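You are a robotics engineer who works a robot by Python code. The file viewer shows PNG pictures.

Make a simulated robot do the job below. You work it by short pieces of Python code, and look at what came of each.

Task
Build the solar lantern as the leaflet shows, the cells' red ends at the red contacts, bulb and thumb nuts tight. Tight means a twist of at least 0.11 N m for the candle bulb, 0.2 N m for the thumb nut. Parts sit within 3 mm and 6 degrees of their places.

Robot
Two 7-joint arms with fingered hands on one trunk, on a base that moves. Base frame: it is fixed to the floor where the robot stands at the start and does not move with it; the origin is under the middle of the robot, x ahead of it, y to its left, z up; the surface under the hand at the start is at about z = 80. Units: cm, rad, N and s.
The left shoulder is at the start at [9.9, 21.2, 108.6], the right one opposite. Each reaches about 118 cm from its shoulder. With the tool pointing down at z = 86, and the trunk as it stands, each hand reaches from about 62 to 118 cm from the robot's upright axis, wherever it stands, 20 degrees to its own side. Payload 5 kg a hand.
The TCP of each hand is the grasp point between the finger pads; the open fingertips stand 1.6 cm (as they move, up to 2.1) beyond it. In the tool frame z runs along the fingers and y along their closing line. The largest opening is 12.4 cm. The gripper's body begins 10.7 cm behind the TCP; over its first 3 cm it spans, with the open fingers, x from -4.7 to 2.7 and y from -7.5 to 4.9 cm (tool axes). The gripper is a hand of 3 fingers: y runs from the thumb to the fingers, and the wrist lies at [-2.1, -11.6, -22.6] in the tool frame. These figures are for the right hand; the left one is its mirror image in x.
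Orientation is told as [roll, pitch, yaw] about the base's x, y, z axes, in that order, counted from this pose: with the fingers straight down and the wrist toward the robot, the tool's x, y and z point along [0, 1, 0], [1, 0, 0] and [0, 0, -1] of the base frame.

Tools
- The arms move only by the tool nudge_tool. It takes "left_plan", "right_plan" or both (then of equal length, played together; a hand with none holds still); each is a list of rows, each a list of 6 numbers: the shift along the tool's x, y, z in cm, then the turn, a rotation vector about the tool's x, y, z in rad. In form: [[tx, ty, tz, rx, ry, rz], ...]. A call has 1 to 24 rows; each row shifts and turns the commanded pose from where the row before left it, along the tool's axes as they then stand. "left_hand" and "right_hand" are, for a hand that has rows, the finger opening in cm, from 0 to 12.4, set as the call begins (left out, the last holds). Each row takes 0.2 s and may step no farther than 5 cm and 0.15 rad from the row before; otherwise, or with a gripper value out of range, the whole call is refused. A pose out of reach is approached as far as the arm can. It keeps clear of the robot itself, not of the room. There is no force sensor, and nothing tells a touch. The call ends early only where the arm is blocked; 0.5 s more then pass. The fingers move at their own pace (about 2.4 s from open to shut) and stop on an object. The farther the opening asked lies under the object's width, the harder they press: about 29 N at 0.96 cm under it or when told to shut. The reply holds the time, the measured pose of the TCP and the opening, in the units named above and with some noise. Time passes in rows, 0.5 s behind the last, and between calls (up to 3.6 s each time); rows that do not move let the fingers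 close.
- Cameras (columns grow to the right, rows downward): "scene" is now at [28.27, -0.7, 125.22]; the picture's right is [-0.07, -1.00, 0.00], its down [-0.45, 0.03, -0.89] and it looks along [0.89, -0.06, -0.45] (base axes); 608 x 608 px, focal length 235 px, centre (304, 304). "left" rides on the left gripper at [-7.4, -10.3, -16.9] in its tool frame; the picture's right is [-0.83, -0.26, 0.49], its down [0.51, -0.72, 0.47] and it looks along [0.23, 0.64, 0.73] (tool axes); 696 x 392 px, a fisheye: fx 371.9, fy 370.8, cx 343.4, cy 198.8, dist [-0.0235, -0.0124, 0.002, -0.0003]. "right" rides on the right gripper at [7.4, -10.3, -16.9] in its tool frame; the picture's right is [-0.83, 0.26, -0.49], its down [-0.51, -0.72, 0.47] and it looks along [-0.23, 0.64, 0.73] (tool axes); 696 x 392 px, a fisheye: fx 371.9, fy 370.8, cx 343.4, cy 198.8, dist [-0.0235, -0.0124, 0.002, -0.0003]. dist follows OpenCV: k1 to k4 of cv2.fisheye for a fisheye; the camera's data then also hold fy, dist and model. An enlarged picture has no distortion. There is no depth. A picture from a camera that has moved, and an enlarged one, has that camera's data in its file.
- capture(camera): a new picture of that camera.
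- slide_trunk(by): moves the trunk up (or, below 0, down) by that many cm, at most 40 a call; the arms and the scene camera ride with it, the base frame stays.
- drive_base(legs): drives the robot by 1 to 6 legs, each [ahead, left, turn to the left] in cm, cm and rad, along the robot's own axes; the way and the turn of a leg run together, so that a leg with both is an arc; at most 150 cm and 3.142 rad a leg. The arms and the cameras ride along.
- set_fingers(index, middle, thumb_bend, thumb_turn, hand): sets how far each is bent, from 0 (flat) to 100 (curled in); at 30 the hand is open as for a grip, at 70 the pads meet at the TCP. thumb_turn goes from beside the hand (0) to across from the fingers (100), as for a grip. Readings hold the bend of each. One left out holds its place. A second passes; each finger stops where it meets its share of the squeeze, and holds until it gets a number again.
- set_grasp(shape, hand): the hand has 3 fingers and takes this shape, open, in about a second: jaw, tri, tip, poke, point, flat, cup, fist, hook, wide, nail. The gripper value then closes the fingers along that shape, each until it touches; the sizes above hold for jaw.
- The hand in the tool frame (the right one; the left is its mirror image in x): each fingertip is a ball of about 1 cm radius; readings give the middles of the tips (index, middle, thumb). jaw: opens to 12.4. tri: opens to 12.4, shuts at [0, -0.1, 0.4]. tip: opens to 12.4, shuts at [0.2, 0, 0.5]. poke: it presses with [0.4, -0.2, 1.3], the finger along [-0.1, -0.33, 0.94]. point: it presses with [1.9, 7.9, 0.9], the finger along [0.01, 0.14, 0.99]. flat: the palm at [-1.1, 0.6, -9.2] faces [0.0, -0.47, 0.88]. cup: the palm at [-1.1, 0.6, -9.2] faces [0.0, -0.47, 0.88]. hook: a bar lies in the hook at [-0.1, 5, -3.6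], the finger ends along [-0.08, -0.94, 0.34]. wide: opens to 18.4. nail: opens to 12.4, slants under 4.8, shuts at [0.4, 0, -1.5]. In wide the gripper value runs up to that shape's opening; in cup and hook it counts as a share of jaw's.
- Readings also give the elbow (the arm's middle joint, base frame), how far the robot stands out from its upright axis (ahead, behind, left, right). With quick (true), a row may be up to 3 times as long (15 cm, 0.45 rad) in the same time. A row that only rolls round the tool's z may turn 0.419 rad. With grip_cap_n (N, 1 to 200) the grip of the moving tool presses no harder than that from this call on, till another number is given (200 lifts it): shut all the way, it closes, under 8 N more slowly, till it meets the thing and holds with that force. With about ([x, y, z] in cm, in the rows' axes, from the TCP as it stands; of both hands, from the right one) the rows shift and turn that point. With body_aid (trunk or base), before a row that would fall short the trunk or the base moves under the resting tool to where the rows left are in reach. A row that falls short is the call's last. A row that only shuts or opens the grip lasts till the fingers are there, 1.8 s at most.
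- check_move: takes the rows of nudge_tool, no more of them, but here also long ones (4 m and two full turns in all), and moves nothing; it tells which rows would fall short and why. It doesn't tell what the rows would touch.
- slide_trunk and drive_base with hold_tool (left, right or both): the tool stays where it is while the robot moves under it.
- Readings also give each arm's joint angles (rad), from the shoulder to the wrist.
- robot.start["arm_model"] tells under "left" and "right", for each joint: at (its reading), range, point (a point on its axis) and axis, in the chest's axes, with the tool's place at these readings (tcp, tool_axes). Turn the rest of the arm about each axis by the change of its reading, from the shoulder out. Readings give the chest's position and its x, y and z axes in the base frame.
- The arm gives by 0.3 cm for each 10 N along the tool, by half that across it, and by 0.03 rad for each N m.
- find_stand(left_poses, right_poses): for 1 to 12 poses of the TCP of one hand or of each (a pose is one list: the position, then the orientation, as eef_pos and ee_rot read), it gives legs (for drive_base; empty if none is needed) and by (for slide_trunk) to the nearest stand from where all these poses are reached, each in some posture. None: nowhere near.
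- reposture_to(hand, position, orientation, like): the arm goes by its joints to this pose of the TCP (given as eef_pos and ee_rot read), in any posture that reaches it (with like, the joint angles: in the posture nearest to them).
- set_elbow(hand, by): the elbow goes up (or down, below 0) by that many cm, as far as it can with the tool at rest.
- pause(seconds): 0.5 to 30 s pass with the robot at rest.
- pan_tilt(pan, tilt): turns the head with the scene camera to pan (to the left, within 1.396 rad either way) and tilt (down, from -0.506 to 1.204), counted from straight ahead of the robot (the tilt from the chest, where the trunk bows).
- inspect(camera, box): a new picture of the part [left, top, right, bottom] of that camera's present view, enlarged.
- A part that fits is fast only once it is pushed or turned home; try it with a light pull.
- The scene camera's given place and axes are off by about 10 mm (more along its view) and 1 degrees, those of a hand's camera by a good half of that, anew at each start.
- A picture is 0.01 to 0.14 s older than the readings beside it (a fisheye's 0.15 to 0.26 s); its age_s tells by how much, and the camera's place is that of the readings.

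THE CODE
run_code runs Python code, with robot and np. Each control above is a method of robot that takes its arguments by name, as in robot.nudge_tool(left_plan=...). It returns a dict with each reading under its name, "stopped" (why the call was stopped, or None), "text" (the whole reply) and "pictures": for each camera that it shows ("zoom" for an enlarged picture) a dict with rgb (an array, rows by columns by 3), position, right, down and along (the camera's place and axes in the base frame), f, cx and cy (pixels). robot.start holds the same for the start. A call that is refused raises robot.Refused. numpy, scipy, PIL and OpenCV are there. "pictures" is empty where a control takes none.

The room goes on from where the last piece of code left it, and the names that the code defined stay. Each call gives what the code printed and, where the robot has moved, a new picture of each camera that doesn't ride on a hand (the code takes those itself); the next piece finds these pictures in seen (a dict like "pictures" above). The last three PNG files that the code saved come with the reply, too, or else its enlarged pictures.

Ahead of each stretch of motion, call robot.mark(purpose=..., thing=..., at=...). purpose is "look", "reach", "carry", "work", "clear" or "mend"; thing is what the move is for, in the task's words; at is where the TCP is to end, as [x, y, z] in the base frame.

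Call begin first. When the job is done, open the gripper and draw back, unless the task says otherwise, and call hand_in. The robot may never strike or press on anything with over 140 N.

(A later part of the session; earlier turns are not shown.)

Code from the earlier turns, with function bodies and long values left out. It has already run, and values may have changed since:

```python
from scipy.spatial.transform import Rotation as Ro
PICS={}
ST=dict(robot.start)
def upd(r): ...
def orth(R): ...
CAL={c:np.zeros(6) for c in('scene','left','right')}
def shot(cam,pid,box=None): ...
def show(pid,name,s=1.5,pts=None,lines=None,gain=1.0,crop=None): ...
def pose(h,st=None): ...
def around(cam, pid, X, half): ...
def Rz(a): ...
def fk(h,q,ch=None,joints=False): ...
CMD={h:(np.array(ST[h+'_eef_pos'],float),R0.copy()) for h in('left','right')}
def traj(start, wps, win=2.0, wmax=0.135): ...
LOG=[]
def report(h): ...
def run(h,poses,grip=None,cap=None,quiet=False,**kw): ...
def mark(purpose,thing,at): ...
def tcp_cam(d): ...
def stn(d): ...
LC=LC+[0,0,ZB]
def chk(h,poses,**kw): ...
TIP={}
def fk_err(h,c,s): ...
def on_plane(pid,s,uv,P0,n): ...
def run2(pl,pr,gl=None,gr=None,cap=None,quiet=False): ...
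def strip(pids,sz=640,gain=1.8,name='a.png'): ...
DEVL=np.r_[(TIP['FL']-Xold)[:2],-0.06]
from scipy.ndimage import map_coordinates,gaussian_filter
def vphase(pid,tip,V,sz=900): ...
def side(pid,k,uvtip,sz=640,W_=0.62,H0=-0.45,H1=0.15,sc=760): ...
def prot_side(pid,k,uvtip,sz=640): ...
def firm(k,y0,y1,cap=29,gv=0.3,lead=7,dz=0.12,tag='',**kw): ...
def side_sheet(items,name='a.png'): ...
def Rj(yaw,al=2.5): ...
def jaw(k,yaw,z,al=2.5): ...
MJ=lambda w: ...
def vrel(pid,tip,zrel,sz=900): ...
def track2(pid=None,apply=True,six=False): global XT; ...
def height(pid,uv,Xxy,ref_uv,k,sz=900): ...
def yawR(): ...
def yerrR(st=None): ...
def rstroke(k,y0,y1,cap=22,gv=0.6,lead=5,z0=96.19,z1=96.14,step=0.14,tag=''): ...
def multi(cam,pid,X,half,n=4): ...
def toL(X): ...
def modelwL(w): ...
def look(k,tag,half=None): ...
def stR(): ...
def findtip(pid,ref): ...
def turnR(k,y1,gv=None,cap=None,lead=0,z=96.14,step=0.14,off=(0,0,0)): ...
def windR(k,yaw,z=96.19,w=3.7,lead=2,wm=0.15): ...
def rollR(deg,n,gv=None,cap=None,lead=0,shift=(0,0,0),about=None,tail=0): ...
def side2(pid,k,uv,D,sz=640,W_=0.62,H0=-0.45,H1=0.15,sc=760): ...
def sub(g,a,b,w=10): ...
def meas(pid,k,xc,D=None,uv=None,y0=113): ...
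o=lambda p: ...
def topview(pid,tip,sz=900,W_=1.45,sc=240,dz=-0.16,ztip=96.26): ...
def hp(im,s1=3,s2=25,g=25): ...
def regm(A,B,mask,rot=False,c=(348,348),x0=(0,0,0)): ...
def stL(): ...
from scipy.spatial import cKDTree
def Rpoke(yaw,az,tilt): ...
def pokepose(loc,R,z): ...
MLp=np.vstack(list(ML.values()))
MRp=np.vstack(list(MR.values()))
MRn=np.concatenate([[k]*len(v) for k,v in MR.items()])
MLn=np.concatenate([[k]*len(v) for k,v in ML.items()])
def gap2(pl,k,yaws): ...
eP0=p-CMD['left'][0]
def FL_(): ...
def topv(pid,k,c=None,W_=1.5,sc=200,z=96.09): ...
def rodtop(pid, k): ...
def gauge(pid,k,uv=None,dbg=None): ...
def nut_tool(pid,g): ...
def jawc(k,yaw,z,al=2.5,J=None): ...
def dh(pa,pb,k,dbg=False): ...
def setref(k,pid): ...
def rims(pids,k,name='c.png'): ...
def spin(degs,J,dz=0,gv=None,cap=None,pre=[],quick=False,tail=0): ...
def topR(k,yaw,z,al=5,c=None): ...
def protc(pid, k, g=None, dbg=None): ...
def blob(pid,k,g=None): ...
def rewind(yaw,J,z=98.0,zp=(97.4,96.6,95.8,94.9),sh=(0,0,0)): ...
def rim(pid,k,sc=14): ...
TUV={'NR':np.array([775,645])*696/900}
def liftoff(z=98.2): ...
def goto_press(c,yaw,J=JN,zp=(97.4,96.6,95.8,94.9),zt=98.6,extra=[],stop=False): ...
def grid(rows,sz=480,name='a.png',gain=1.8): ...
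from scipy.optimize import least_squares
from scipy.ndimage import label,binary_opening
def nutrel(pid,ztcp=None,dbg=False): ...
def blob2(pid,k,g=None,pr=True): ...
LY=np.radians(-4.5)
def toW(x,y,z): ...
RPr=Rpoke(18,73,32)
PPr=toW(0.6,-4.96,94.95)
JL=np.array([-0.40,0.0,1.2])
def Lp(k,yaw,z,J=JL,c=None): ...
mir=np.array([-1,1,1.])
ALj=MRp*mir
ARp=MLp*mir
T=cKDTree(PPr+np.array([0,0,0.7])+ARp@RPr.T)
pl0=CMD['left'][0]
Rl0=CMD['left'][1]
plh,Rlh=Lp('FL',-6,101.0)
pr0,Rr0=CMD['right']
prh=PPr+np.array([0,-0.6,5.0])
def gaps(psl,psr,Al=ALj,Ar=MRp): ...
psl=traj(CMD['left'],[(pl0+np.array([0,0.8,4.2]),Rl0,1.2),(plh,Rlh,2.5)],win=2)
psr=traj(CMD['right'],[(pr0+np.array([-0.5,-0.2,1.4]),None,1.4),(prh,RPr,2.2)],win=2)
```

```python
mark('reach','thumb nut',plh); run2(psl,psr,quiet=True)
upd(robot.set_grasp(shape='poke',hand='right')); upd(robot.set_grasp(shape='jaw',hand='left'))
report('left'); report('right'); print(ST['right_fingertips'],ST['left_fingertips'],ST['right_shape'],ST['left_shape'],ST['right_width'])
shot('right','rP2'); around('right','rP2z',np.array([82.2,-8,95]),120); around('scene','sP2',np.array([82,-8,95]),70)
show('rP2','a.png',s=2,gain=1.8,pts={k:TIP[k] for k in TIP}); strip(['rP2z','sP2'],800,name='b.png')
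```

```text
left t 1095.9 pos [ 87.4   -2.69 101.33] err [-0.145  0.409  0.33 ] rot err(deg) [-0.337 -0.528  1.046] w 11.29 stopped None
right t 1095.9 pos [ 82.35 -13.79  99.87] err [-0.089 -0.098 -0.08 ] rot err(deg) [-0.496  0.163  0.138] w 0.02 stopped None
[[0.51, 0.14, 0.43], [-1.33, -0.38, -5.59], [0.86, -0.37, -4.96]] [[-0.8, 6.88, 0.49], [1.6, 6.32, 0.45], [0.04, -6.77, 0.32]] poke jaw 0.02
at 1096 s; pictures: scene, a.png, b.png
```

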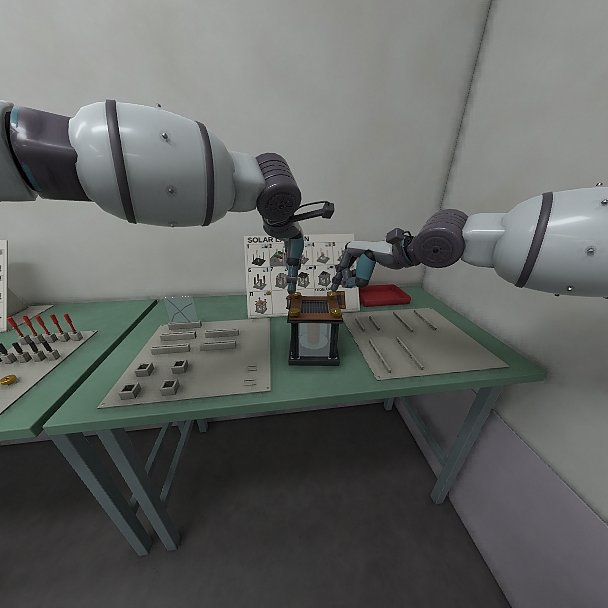

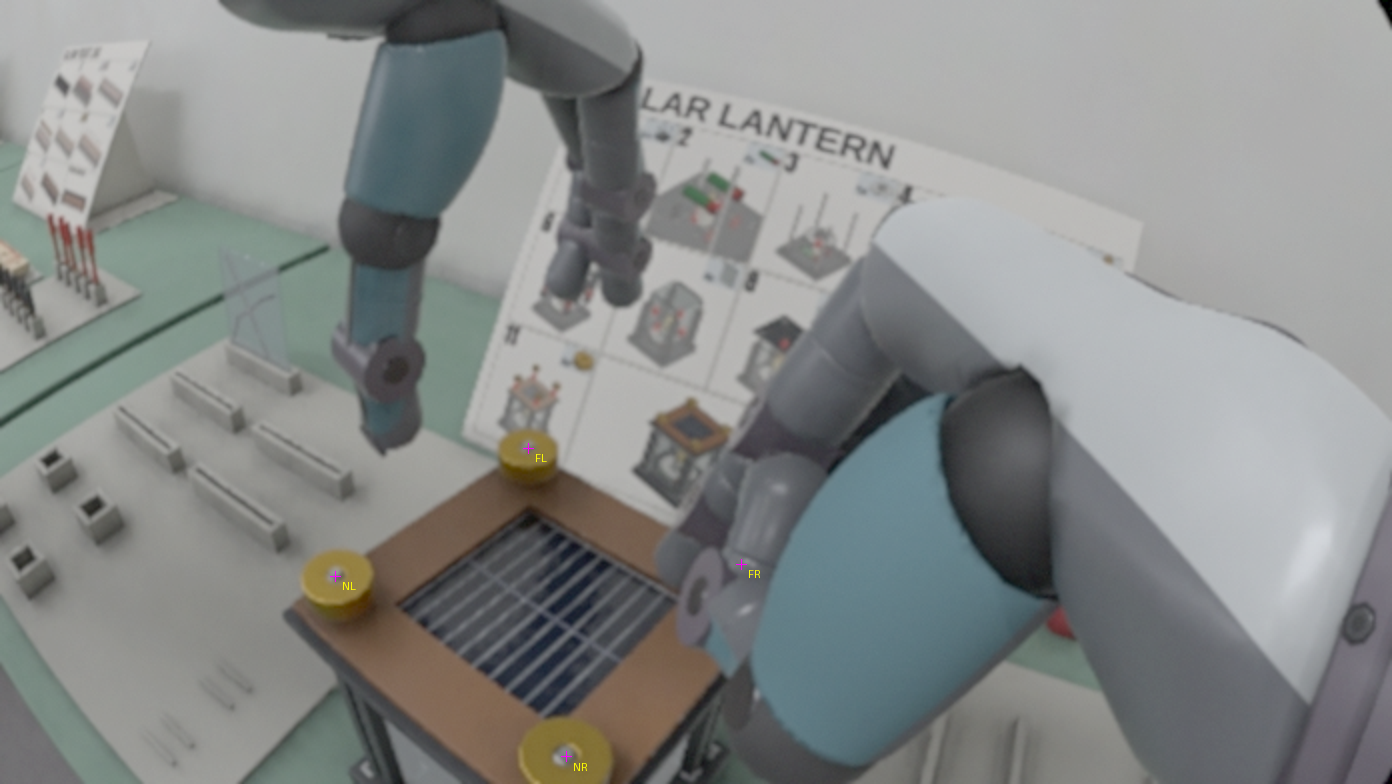

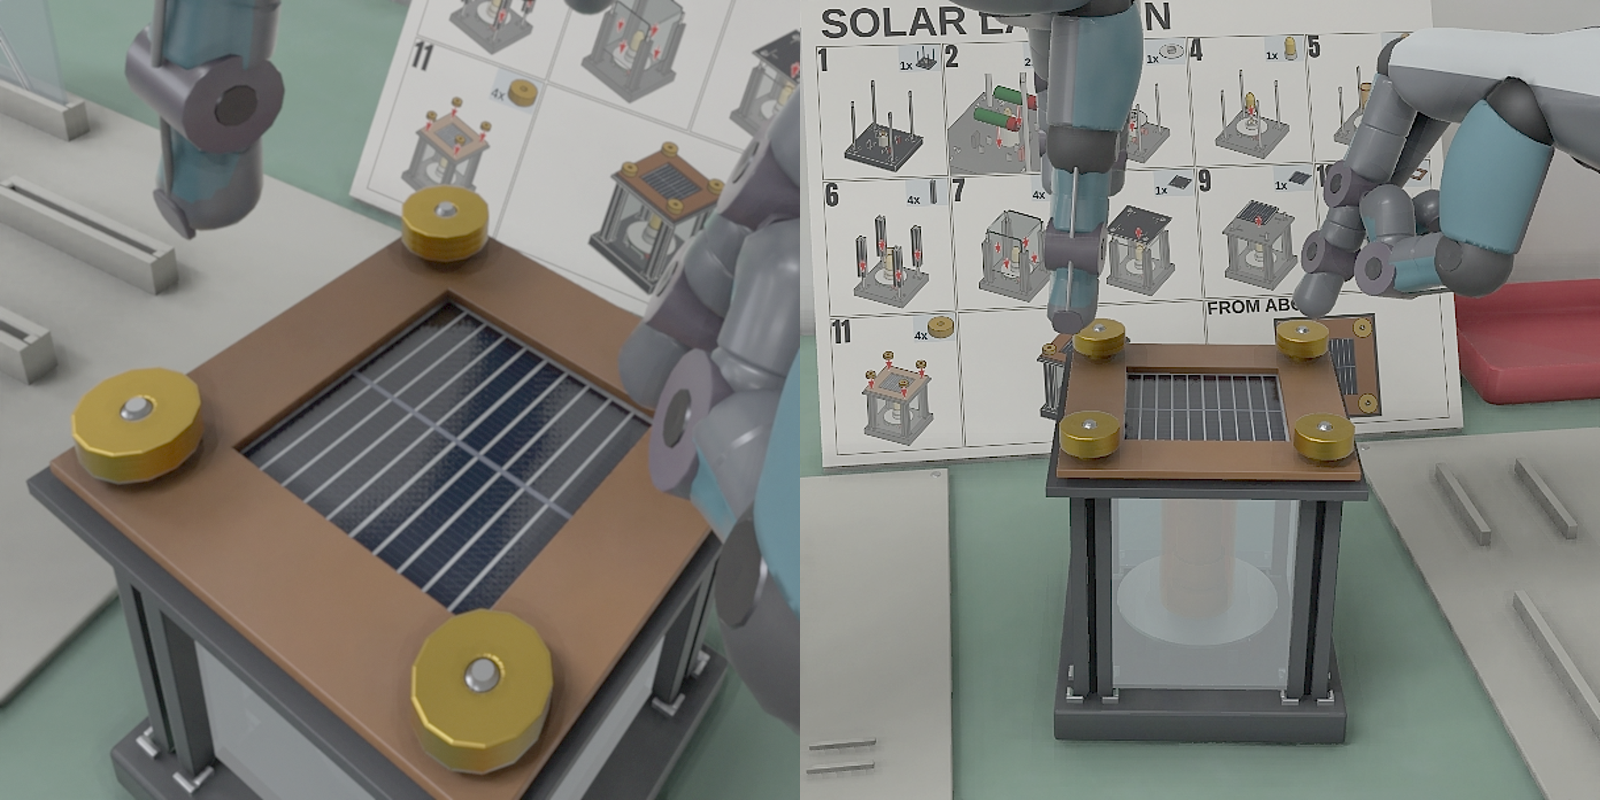

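```python
tipR=np.array(ST['right_fingertips'][0]); Pc=toW(0.3,-4.9,95.7)-RPr@tipR; PPr=Pc+np.array([0.22,0.2,-0.95]); print(Pc,PPr)
psr=traj(CMD['right'],[(Pc+np.array([0,-0.1,0.8]),RPr,1.0),(Pc,RPr,0.5),(PPr,RPr,0.4)],win=1.5)
offL=np.array([-0.15,0.33,0.2])
pe,Re=Lp('FL',-4,98.1); pe=pe-offL
psl=traj(CMD['left'],[(pe,Re,0.36)],win=2); print(len(psl),len(psr))
mark('reach','thumb nut',pe+offL); run2(psl,psr,gl=1.0,cap=22,quiet=True); report('left'); report('right'); print(ST['left_fingertips'],ST['right_fingertips'],ST['chest position'])
def look2(k,tag,half=None):
    around('right','r'+tag,np.array([*TIP[k][:2],95.9]),half or (34 if k=='FL' else 36)); around('left','l'+tag,np.array([*TIP[k][:2],96.2]),70)
look2('FL','H0'); strip(['rH0','lH0'],800,name='a.png'); around('scene','sH0',np.array([82,-8,95]),45); strip(['sH0'],800,name='b.png')
```

```text
[ 82.125 -13.682  95.801] [ 82.345 -13.482  94.851]
11 9
left t 1099.4 pos [87.61 -2.89 98.3 ] err [-0.07   0.541  0.4  ] rot err(deg) [-0.44  -0.647  0.983] w 0.87 stopped None
right t 1099.4 pos [ 82.14 -13.78  95.67] err [-0.205 -0.298  0.819] rot err(deg) [-0.014 -0.426 -0.217] w 0.02 stopped None
[[-0.83, 1.6, 0.44], [1.57, 1.37, 0.35], [0.0, -1.64, 0.41]] [[0.51, 0.14, 0.43], [-1.32, -0.49, -5.77], [0.86, -0.37, -4.96]] [8.51, 0.01, 108.47]
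at 1099 s; pictures: scene, a.png, b.png
```

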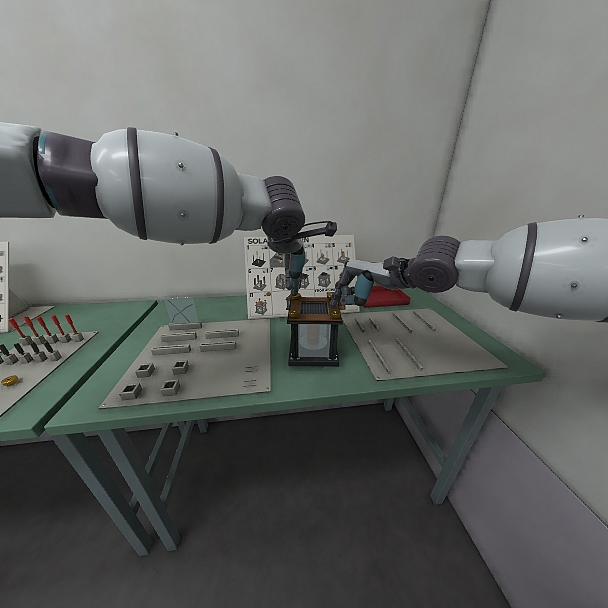

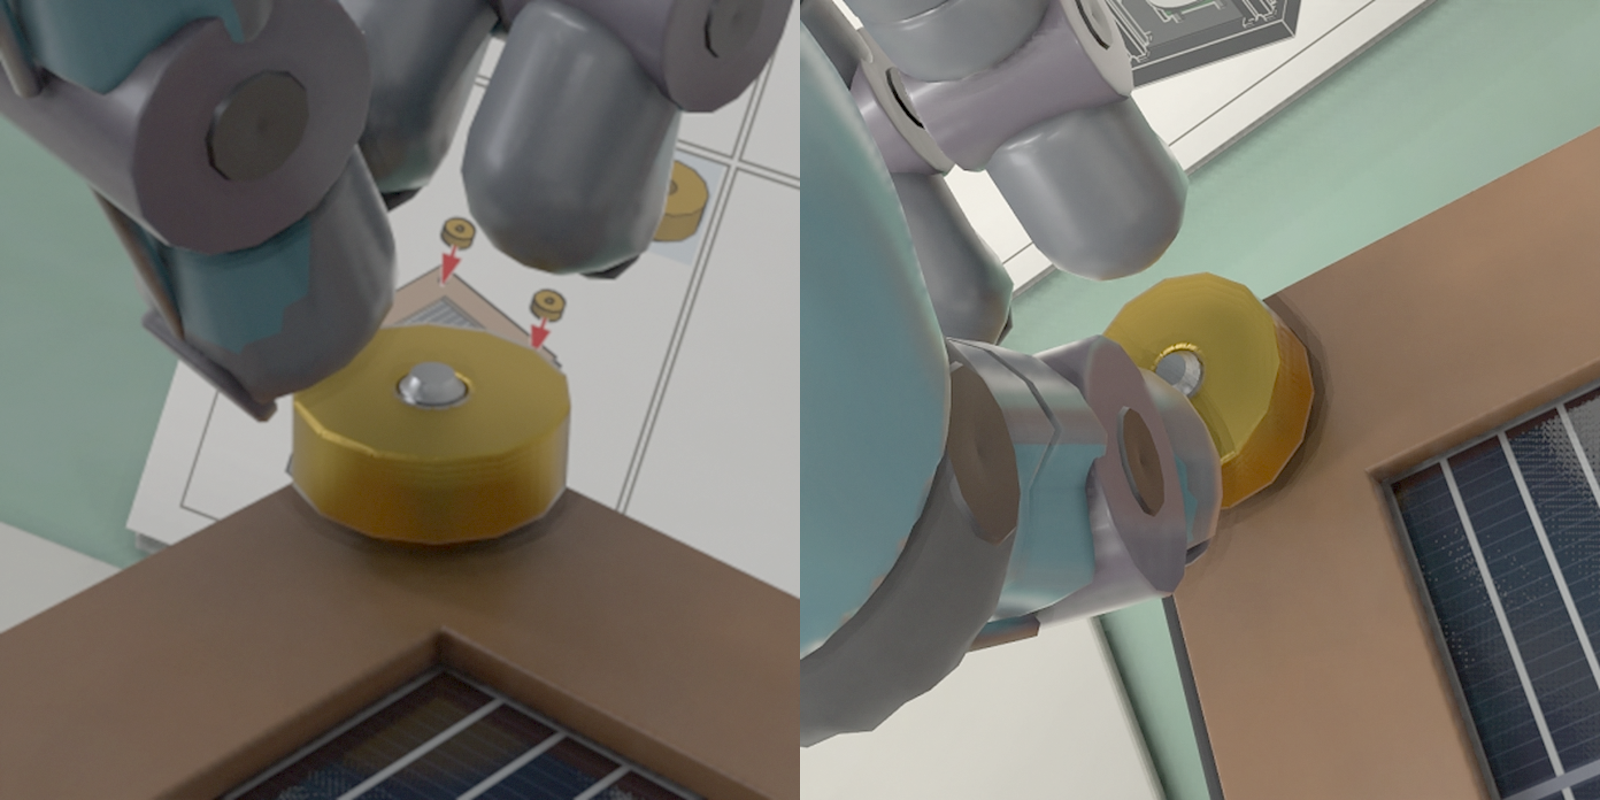

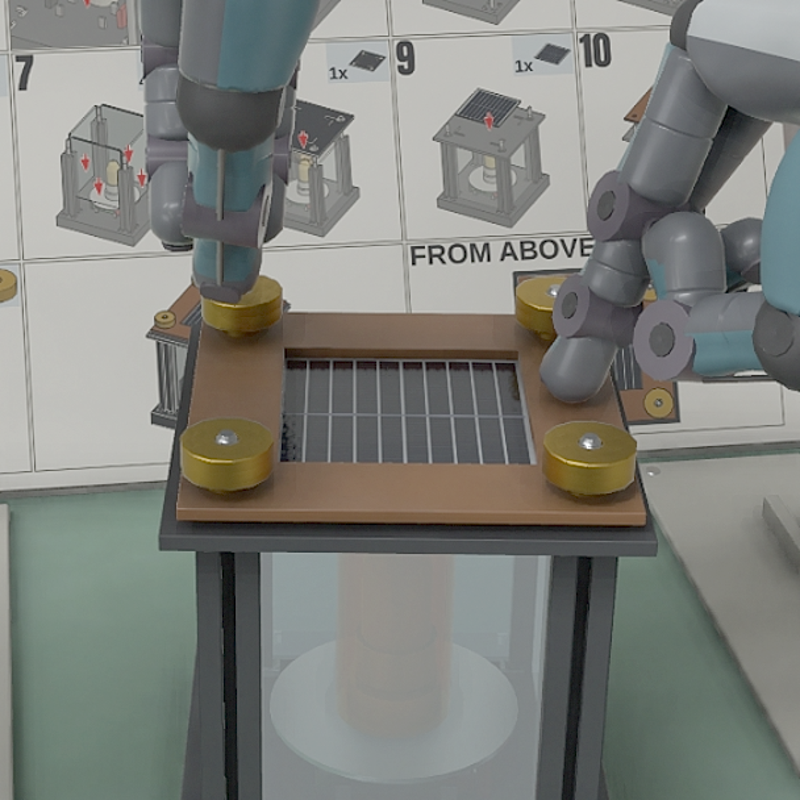

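```python
print(DEVL)
ch=(np.array(ST['chest position']),orth(np.array(ST['chest axes']).T)); pf,Rf=fk('left',ST['left_joint angles'],ch); pm,Rm=pose('left'); print(pf,pm,np.degrees(Ro.from_matrix(Rf@Rm.T).as_rotvec()))
CMD['left']=((pf+pm)/2,Ro.from_matrix([Rf,Rm]).mean().as_matrix())
def yawL(): R=CMD['left'][1]; return np.degrees(np.arctan2(R[1,1],R[0,1]))
def yerrL():
    c=CMD['left']; Rm=pose('left')[1]
    return np.array([fk_err('left',c,ST)[1][2],np.degrees(Ro.from_matrix(Rm@c[1].T).as_rotvec())[2]])
def stL():
    e=fk_err('left',CMD['left'],ST); R=CMD['left'][1]
    print('  t',ST['time_s'],'yaw',round(yawL(),1),'z',ST['left_eef_pos'][2],'cmd z',CMD['left'][0][2].round(2),'tips',ST['left_fingertips'],'err tool',(R.T@e[0]).round(2),'rot',e[1].round(2),'yerr',yerrL().round(2),'chest',ST['chest position'])
    p,Rr=pose('right'); print('  right tip',toL(p+Rr@np.array(ST['right_fingertips'][0])).round(2),'err',(p-CMD['right'][0]).round(2))
def nutrelL(pid,ztcp=None):
    d=PICS[pid]; a=gaussian_filter(d['rgb'].astype(float),(1,1,0))
    m=(a[...,2]/(a[...,0]+1)<0.16)&(a[...,0]>25); m=binary_opening(m,iterations=2); lab,n=label(m)
    sz=[(lab==i).sum() for i in range(1,n+1)]; m=lab==(1+int(np.argmax(sz))); m=m[:,::-1]; W=m.shape[1]
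    rows=np.where(m.any(1))[0]; xl=np.array([np.argmax(m[r_]) for r_ in rows])
    r0=np.median(rows[xl<=xl.min()+1]); sel=(rows-r0<60)&(rows-r0>-40)&(rows>rows[0]+12)&(rows<rows[-1]-6)
    key=stn(d); sv=CAL.pop(key,None); p,R=tcp_cam(d); zt=p[2] if ztcp is None else ztcp
    P=np.array([on_plane(pid,1,(W-x,y+0.5),p+np.array([0,0,95.22-zt]),np.array([0,0,1.]))-p for x,y in zip(xl[sel],rows[sel])])
    if sv is not None: CAL[key]=sv
    c0=(R@np.array([-0.4,0.1,1.2]))[:2]
    s=least_squares(lambda c:np.linalg.norm(P[:,:2]-c,axis=1)-1.28,c0,loss='soft_l1',f_scale=0.03)
    X=np.r_[s.x,96.09-zt]; T=R.T@X; tips=np.array(d['st']['left_fingertips']); mid=(tips[0]+tips[2])/2
    print('%5s z %.2f nut in tool %s  tips mid %s  nut-mid %s world %s rms %.3f n %d'%(pid,zt,T.round(2),mid.round(2),(T-mid)[:2].round(2),(p[:2]+s.x).round(2),np.sqrt((s.fun**2).mean()),sel.sum()))
    return T,p[:2]+s.x
def spinL(degs,J,pre=[],gv=None,cap=None):
    J=np.array(J,float); p,Rm=CMD['left']; ps=[]; c=p+Rm@J
    for d_ in pre: c=c+np.array(d_,float); ps.append((c-Rm@J,Rm))
    for a in degs: Rm=Rz(np.radians(-a))@Rm; ps.append((c-Rm@J,Rm))
    p,R=CMD['left']; rows=[]
    for p2,R2 in ps:
        v=np.r_[R.T@((p2+R2@J)-(p+R@J)),Ro.from_matrix(R.T@R2).as_rotvec()]; v[np.abs(v)<1e-7]=0; rows.append([float(x) for x in v]); p,R=p2,R2
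    a=dict(left_plan=rows,about=[float(x) for x in J])
    if gv is not None: a['left_hand']=float(gv)
    if cap is not None: a['grip_cap_n']=float(cap)
    mark('work','thumb nut',np.r_[p[:2],97.3]); r=upd(robot.nudge_tool(**a)); CMD['left']=(p.copy(),R.copy()); LOG.append(('left',CMD['left'],dict(ST)))
    if r['stopped']: print('STOPPED',r['stopped']); CMD['left']=pose('left')
    stL(); return r
stL(); nutrelL('lH0')
g=gauge('rH0','FL'); print(g); blob2('rH0','FL',g)
around('right','rH0N',np.array([*TIP['NL'][:2],95.9]),36); g=gauge('rH0N','NL'); print(g); blob2('rH0N','NL',g)
for i in range(2):
    around('right','rH0%d'%i,np.array([*TIP['FL'][:2],95.9]),30+2*i); blob2('rH0%d'%i,'FL')
strip(['rH0','rH0N'],800,name='a.png')
```

```text
[-0.045  0.592 -0.06 ]
[87.573 -3.072 98.361] [87.61 -2.89 98.3 ] [0.06  0.033 0.005]
  t 1099.4 yaw -3.0 z 98.3 cmd z 98.33 tips [[-0.83, 1.6, 0.44], [1.57, 1.37, 0.35], [0.0, -1.64, 0.41]] err tool [-0.09 -0.01 -0.03] rot [0.03 0.02 0.  ] yerr [ 0. -0.] chest [8.51, 0.01, 108.47]
  right tip [ 0.33 -5.   95.57] err [-0.2  -0.3   0.82]
  lH0 z 98.36 nut in tool [-0.34 -0.03  2.28]  tips mid [-0.42 -0.02  0.42]  nut-mid [ 0.07 -0.01] world [87.69 -3.34] rms 0.012 n 79
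{'c': array([87.821, -3.686]), 'ph': np.float64(15.809101959519074), 'wph': np.float64(11.309101959519074), 'r': np.float64(1.2395510718415348), 'cot': np.float64(1.7471496114357226), 'vd': array([0.807, 0.591])}
  rH0 ph 15.8 cot 1.747 near r 0.362  blob 0.1792
{'c': array([77.747, -2.872]), 'ph': np.float64(9.176728330876921), 'wph': np.float64(4.676728330876921), 'r': np.float64(1.258878570737785), 'cot': np.float64(1.2953325051743396), 'vd': array([0.544, 0.839])}
  rH0N ph 9.2 cot 1.295 near r 0.362  blob 0.1875
  rH00 ph 15.6 cot 1.747 near r 0.362  blob 0.1793
  rH01 ph 15.8 cot 1.747 near r 0.362  blob 0.1790
at 1099 s; pictures: a.png
```

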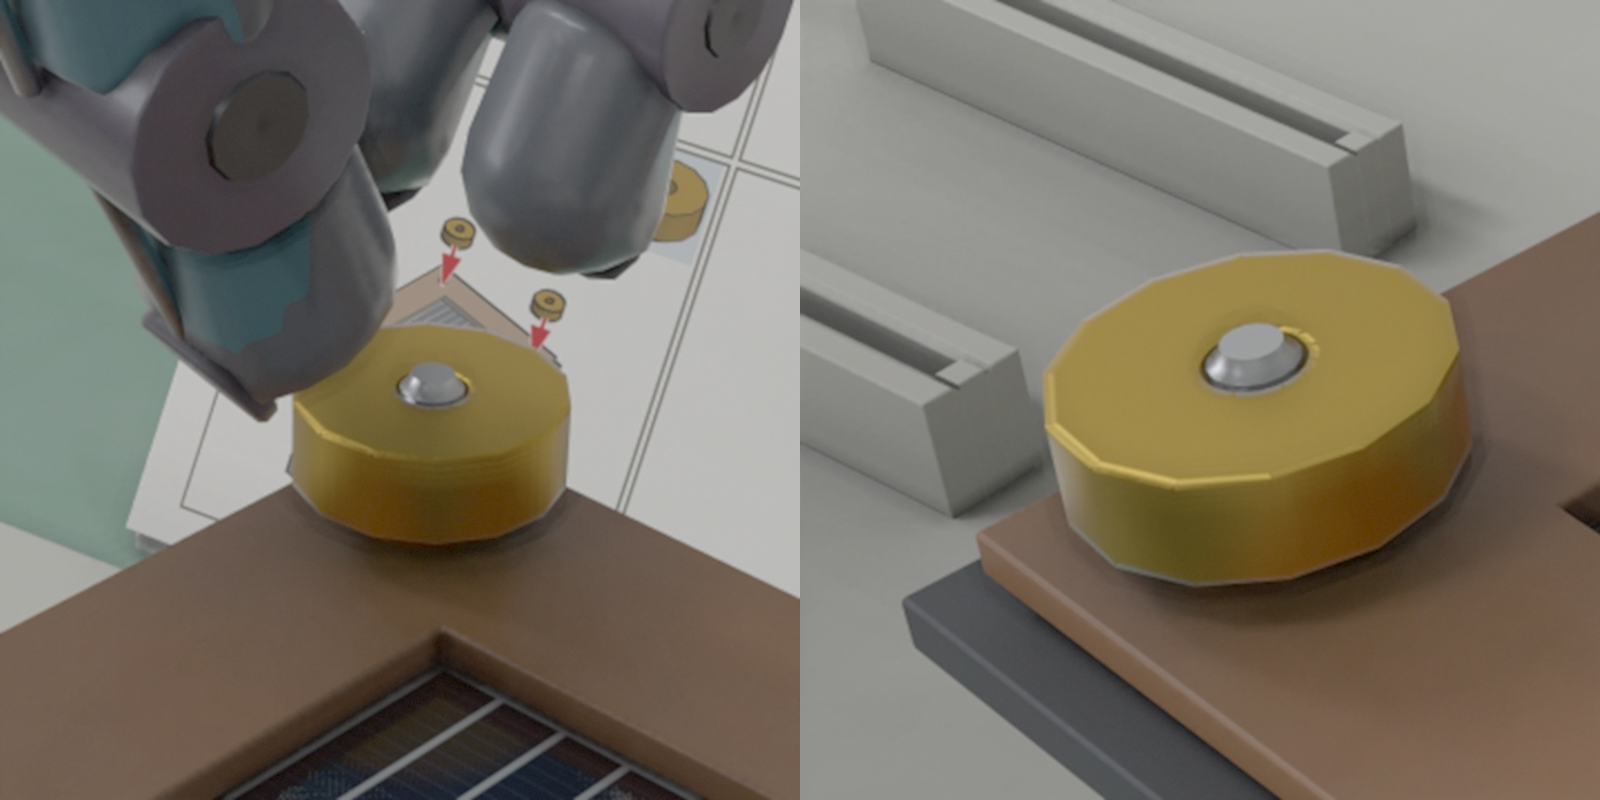

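```python
p0,R=CMD['left']; ps=[(p0+np.array([0.03,0,-0.65]),R),(p0+np.array([0.08,0,-1.3]),R),(p0+np.array([0.15,0.0,-1.85]),R)]
mark('reach','thumb nut',[*p0[:2],97.2]); run('left',ps,quiet=True); stL()
look2('FL','H1'); T,_=nutrelL('lH1')
assert ST['left_eef_pos'][2]<97.42
p1=CMD['left'][0]; ps=[(p1+np.array([0.03,0,-0.25]),R),(p1+np.array([0.08,0.0,-0.7]),R),(p1+np.array([0.12,0.0,-1.1]),R)]
mark('work','thumb nut',[*p0[:2],97.2]); run('left',ps,grip=0,cap=22,quiet=True); stL(); print(ST['left_bend'])
look2('FL','H2'); nutrelL('lH2')
grid([['rH1','lH1'],['rH2','lH2']],sz=640,name='a.png')
```

```text
t 1100.3 yaw -3.0 z 97.3 cmd z 96.48 tips [[-0.83, 1.6, 0.44], [1.67, 1.55, 0.46], [0.12, -1.66, 0.41]] err tool [-0.23 -0.21 -0.87] rot [-0.16 -0.21 -0.07] yerr [-0.07 -0.06] chest [8.21, -0.07, 108.4]
  right tip [ 0.28 -5.19 95.59] err [-0.26 -0.49  0.84]
  lH1 z 97.25 nut in tool [-0.4  -0.03  1.17]  tips mid [-0.36 -0.03  0.42]  nut-mid [-0.05  0.  ] world [87.49 -3.59] rms 0.010 n 96
  t 1101.3 yaw -3.0 z 97.38 cmd z 95.38 tips [[-0.92, 0.86, 0.59], [1.48, 0.64, 0.39], [0.03, -0.73, 0.22]] err tool [-0.18 -0.16 -2.01] rot [-0.46 -0.41 -0.07] yerr [-0.07 -0.03] chest [8.11, 0.05, 108.48]
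  right tip [ 0.09 -4.95 95.59] err [-0.43 -0.24  0.84]
[69.0, 71.0, 72.0, 100.0]
  lH2 z 97.46 nut in tool [-0.59  0.12  1.4 ]  tips mid [-0.44  0.06  0.4 ]  nut-mid [-0.14  0.05] world [87.78 -3.32] rms 0.011 n 79
at 1101 s; pictures: scene, a.png
```

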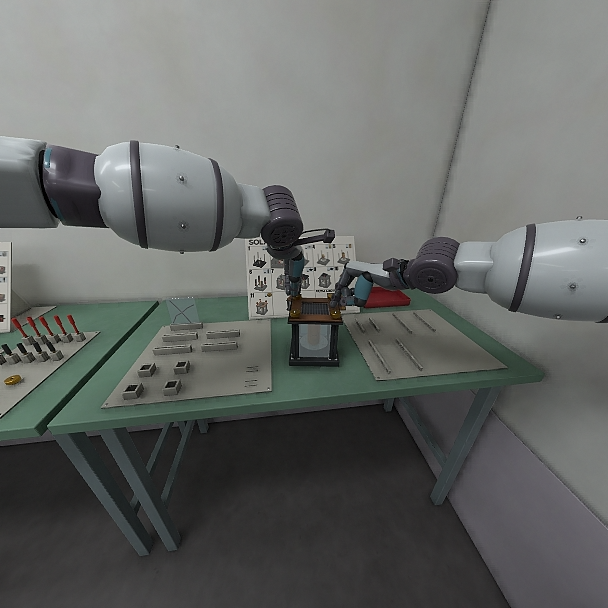

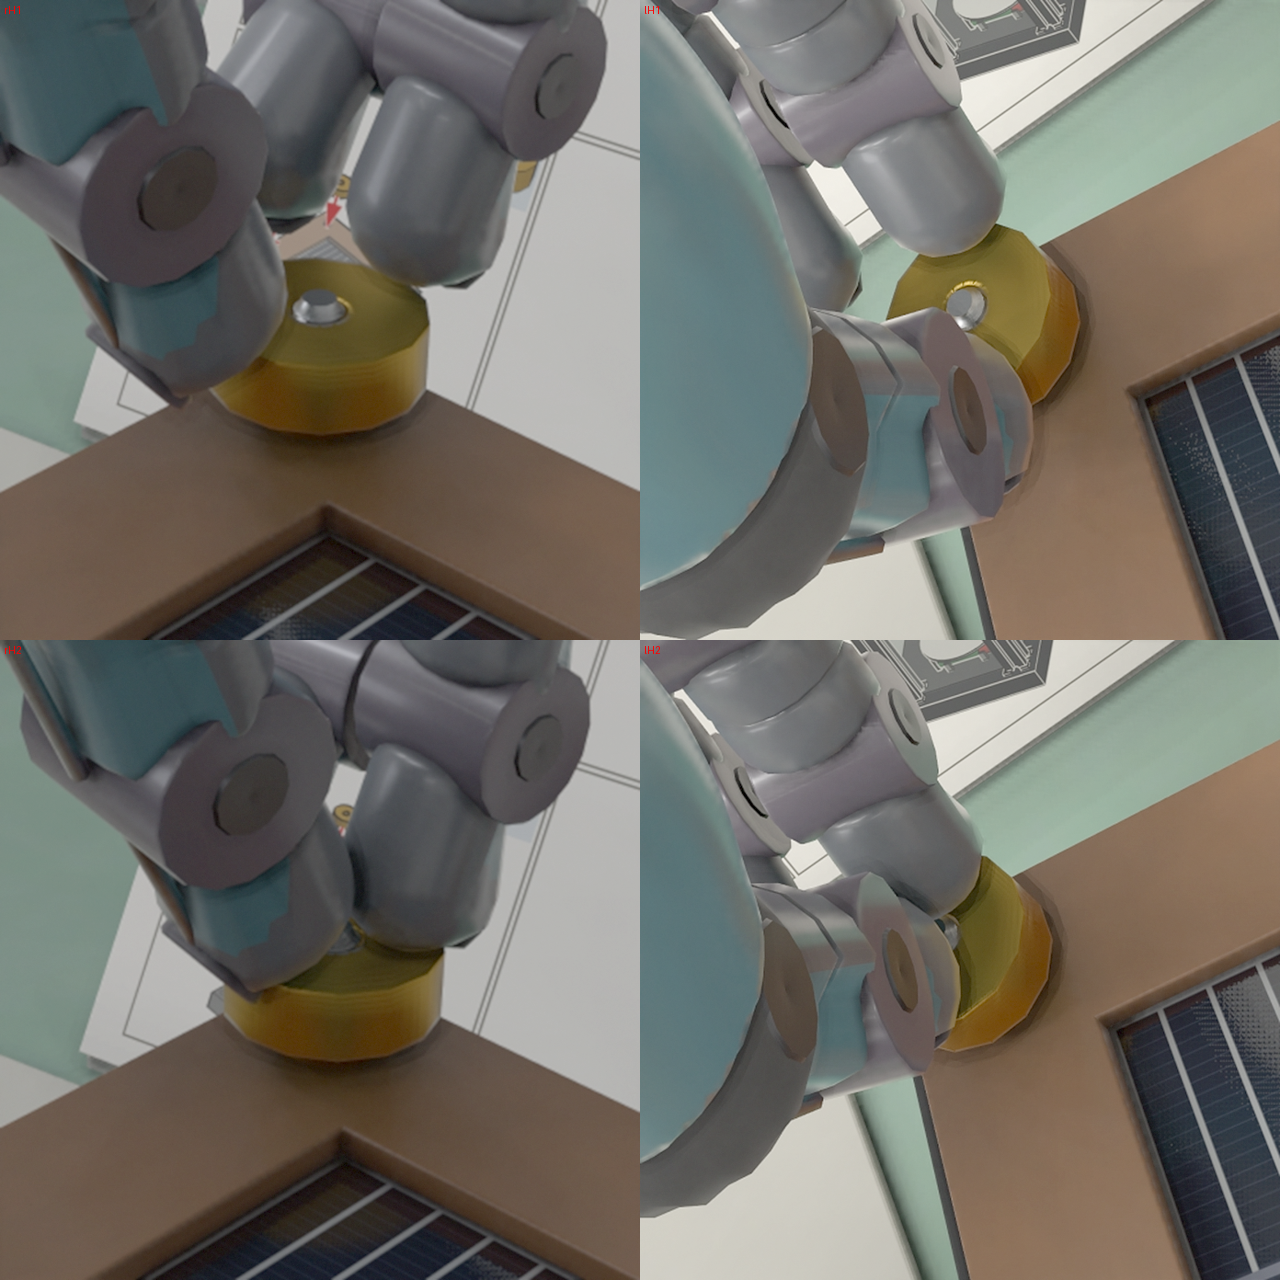

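```python
JL=np.array([-0.48,0.06,1.2])
spinL([8.4]*5,JL); print(ST['left_bend'])
look2('FL','H3'); nutrelL('lH3')
setref('FL','rH0'); TUV['FL']=np.array([441,640])*696/800
rims(['rH0','rH2','rH3'],'FL','c.png')
grid([['rH2','lH2'],['rH3','lH3']],sz=640,name='a.png')
```

```text
t 1103.1 yaw -45.0 z 97.43 cmd z 95.38 tips [[-0.46, 1.14, 0.6], [1.63, 0.4, 0.32], [-0.09, -0.77, 0.26]] err tool [-0.11 -0.23 -1.97] rot [-0.6  -0.78  0.11] yerr [0.11 0.08] chest [8.0, 0.23, 108.2]
  right tip [ 0.26 -4.78 95.57] err [-0.57 -0.05  0.83]
[65.0, 71.0, 71.0, 100.0]
  lH3 z 97.33 nut in tool [-0.47  0.15  1.27]  tips mid [-0.28  0.18  0.43]  nut-mid [-0.19 -0.04] world [87.74 -3.57] rms 0.011 n 92
   rH0 shift [-0.  0.] 1.0 notches [(-22.6, np.float64(2.9)), (-10.6, np.float64(1.9)), (12.6, np.float64(0.8)), (27.7, np.float64(0.6))]
   rH2 shift [-11.6 -15.2] 0.98 notches [(-13.0, np.float64(1.5)), (0.9, np.float64(0.9)), (14.6, np.float64(1.0))]
   rH3 shift [ -0.7 -17.8] 0.95 notches [(-20.0, np.float64(9.2)), (6.1, np.float64(10.6))]
at 1103 s; pictures: scene, c.png, a.png
```

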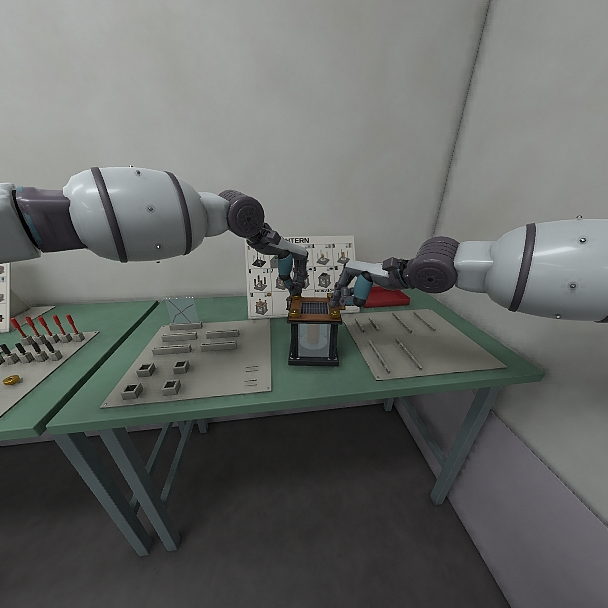

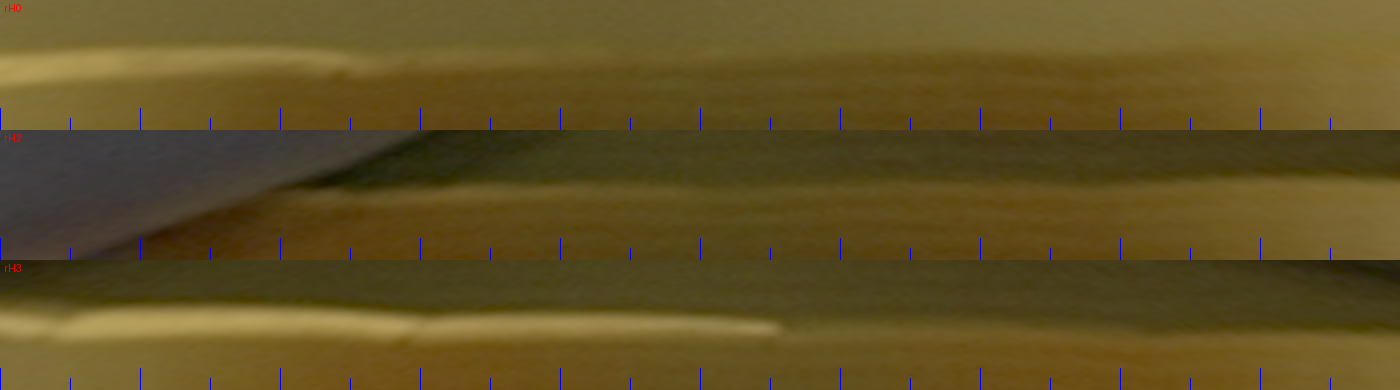

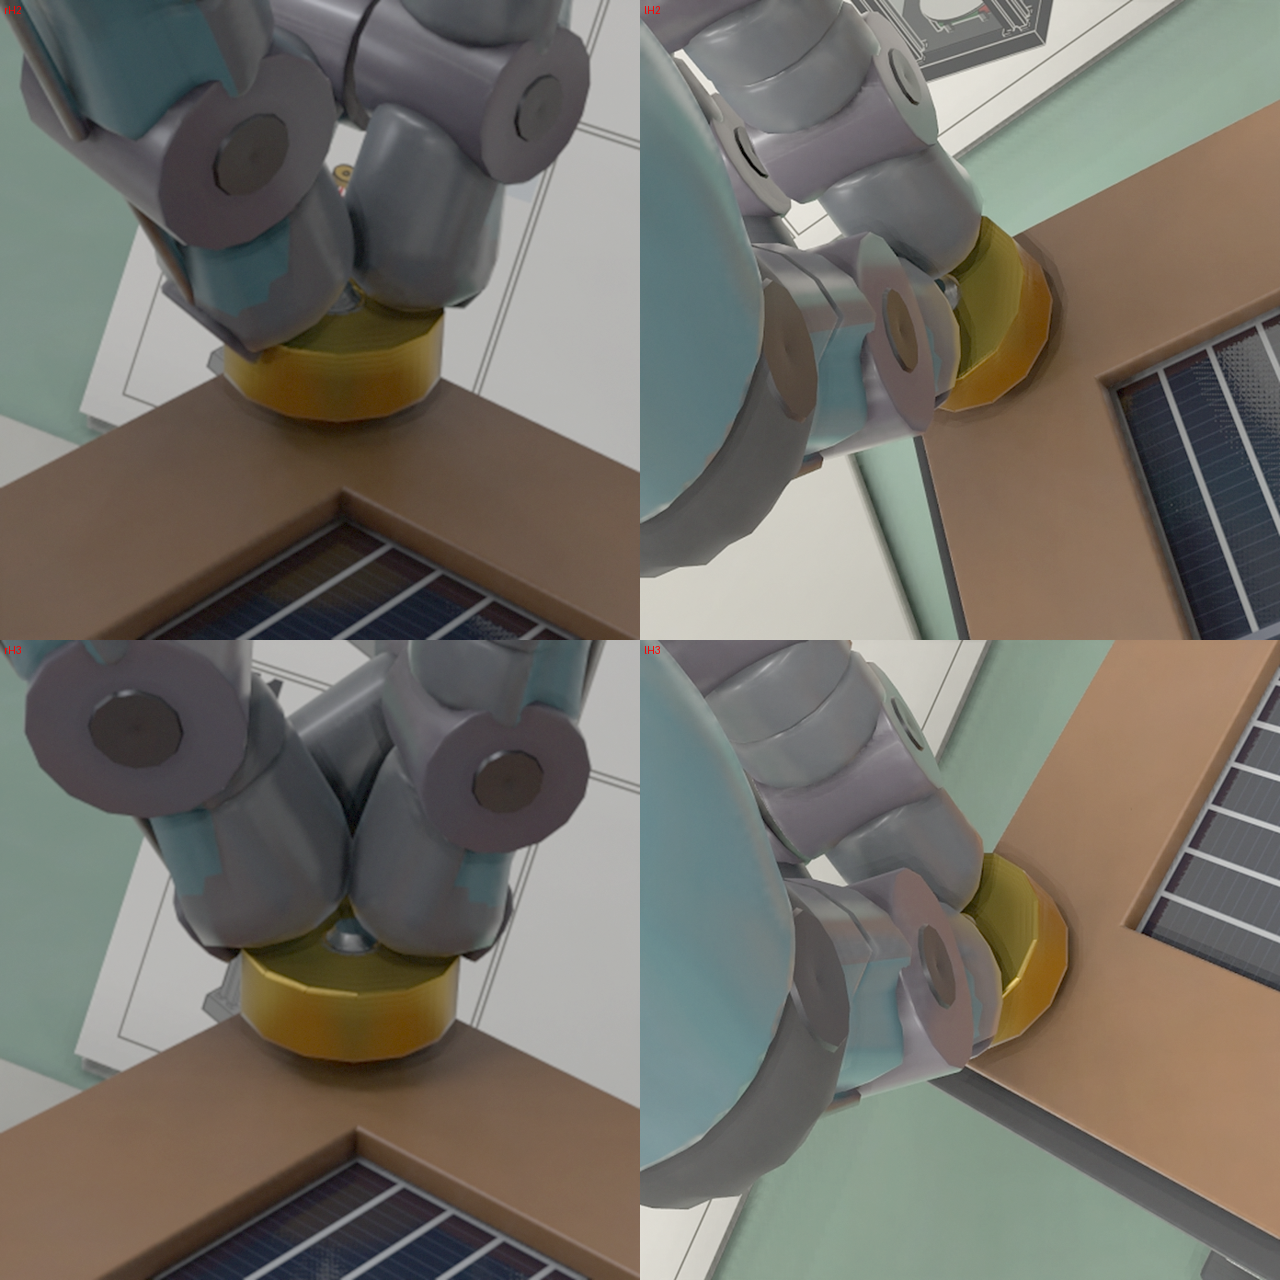

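```python
JL=np.array([-0.42,0.12,1.2])
spinL([8.4]*4,JL); print(ST['left_bend'])
look2('FL','H4'); nutrelL('lH4')
rims(['rH0','rH3','rH4'],'FL','c.png')
grid([['rH3','lH3'],['rH4','lH4']],sz=640,name='a.png')
```

```text
t 1104.3 yaw -78.6 z 97.39 cmd z 95.38 tips [[-0.46, 1.14, 0.6], [1.61, 0.25, 0.16], [-0.15, -0.58, 0.3]] err tool [-0.1   0.06 -2.04] rot [-1.03 -0.58  0.12] yerr [0.12 0.23] chest [8.19, 0.08, 108.16]
  right tip [ 0.35 -4.64 95.74] err [-0.47  0.08  1.  ]
[65.0, 72.0, 71.0, 100.0]
  lH4 z 97.48 nut in tool [-0.52  0.23  1.43]  tips mid [-0.3   0.28  0.45]  nut-mid [-0.22 -0.05] world [87.97 -3.53] rms 0.011 n 84
   rH0 shift [-0.  0.] 1.0 notches [(-22.6, np.float64(2.9)), (-10.6, np.float64(1.9)), (12.6, np.float64(0.8)), (27.7, np.float64(0.6))]
   rH3 shift [ -0.7 -17.8] 0.95 notches [(-20.0, np.float64(9.2)), (6.1, np.float64(10.6))]
   rH4 shift [  8.6 -20.7] 0.94 notches [(-17.9, np.float64(2.9)), (-4.2, np.float64(15.6)), (22.1, np.float64(4.8))]
at 1104 s; pictures: scene, c.png, a.png
```

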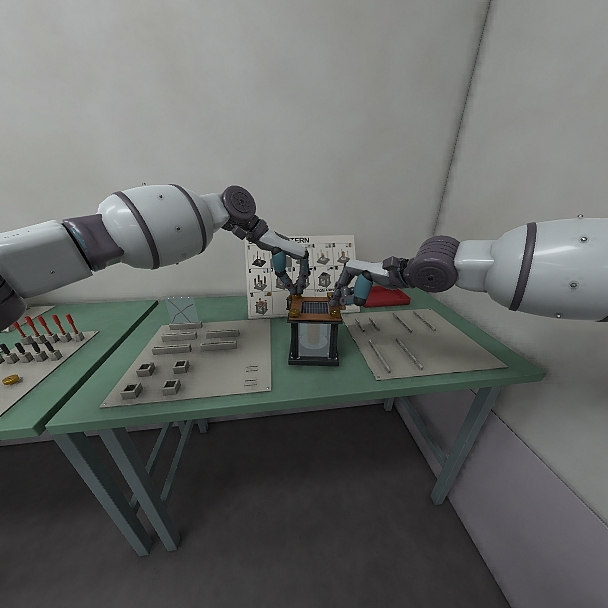

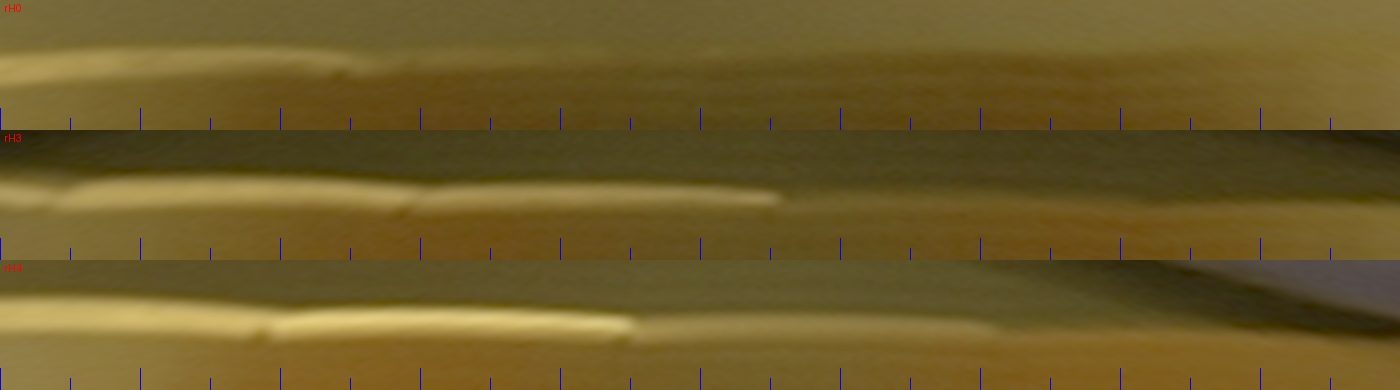

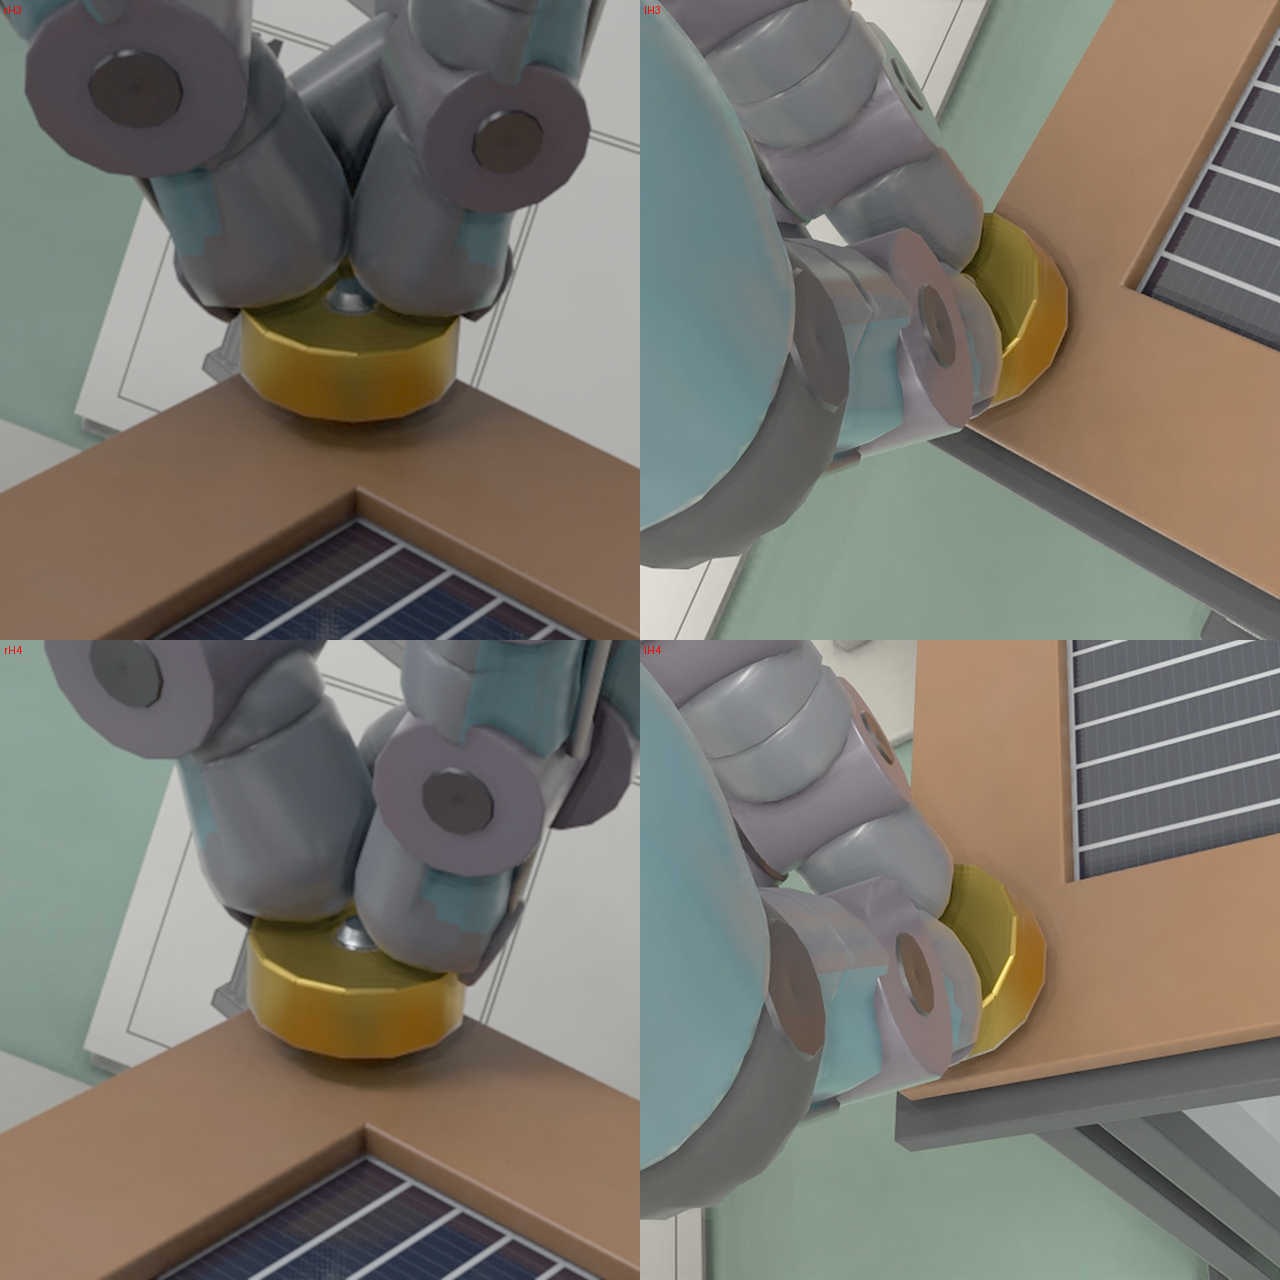

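```python
def rewindL(yaw,c,J=np.array([-0.40,0.0,1.2]),z=98.2):
    p0,R_0=CMD['left']; R=Rj(yaw,5); pe=np.r_[np.array(c)-(R@J)[:2],z]
    ps=[(np.r_[p0[:2]+np.array([-0.1,0]),96.9],R_0)] if p0[2]<96.9 else []
    s=(np.r_[p0[:2]+np.array([-0.15,0]),98.0],R_0) if p0[2]<96.9 else (p0,R_0)
    if p0[2]<96.9: ps.append(s)
    c0=(s[0]+R_0@J); d=yaw-yawL(); n=max(int(np.ceil(abs(np.radians(d))/0.146)),int(np.ceil(np.linalg.norm(c0[:2]-c)/1.6)),1); c1=pe+R@J
    from scipy.spatial.transform import Slerp
    sl=Slerp([0,1],Ro.from_matrix([R_0,R]))
    for i in range(1,n+1):
        t=i/n; Ri=sl(t).as_matrix(); q=c0+(c1-c0)*t+np.array([0,0,0.25*np.sin(np.pi*t)])-Ri@J; ps.append((q,Ri))
    mark('reach','thumb nut',pe); run('left',ps,grip=1.0 if ST['left_width']<0.5 else None,quiet=True); stL()
rewindL(0,(87.7,-3.4))
look2('FL','H5'); nutrelL('lH5'); blob2('rH5','FL'); rims(['rH0','rH4','rH5'],'FL','c.png'); strip(['rH5','lH5'],800,name='a.png')
```

```text
t 1107.6 yaw 0.0 z 98.14 cmd z 98.2 tips [[-0.84, 1.51, 0.56], [1.47, 1.59, 0.48], [-0.06, -1.55, 0.45]] err tool [-0.22 -0.19 -0.05] rot [ 0.12 -0.39 -0.44] yerr [-0.44 -0.39] chest [8.26, -0.11, 108.39]
  right tip [ 0.32 -5.16 95.54] err [-0.21 -0.34  0.87]
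  lH5 z 98.21 nut in tool [-0.49  0.11  2.14]  tips mid [-0.45 -0.02  0.5 ]  nut-mid [-0.04  0.13] world [87.73 -3.75] rms 0.013 n 88
  rH5 ph 8.0 cot 1.755 near r 0.362  blob 0.1803
   rH0 shift [-0.  0.] 1.0 notches [(-22.6, np.float64(2.9)), (-10.6, np.float64(1.9)), (12.6, np.float64(0.8)), (27.7, np.float64(0.6))]
   rH4 shift [  8.6 -20.7] 0.94 notches [(-17.9, np.float64(2.9)), (-4.2, np.float64(15.6)), (22.1, np.float64(4.8))]
   rH5 shift [ 9.9 -7.8] 0.99 notches [(-27.0, np.float64(3.3)), (-18.5, np.float64(3.1)), (9.0, np.float64(0.6)), (19.6, np.float64(0.6))]
at 1108 s; pictures: scene, c.png, a.png
```

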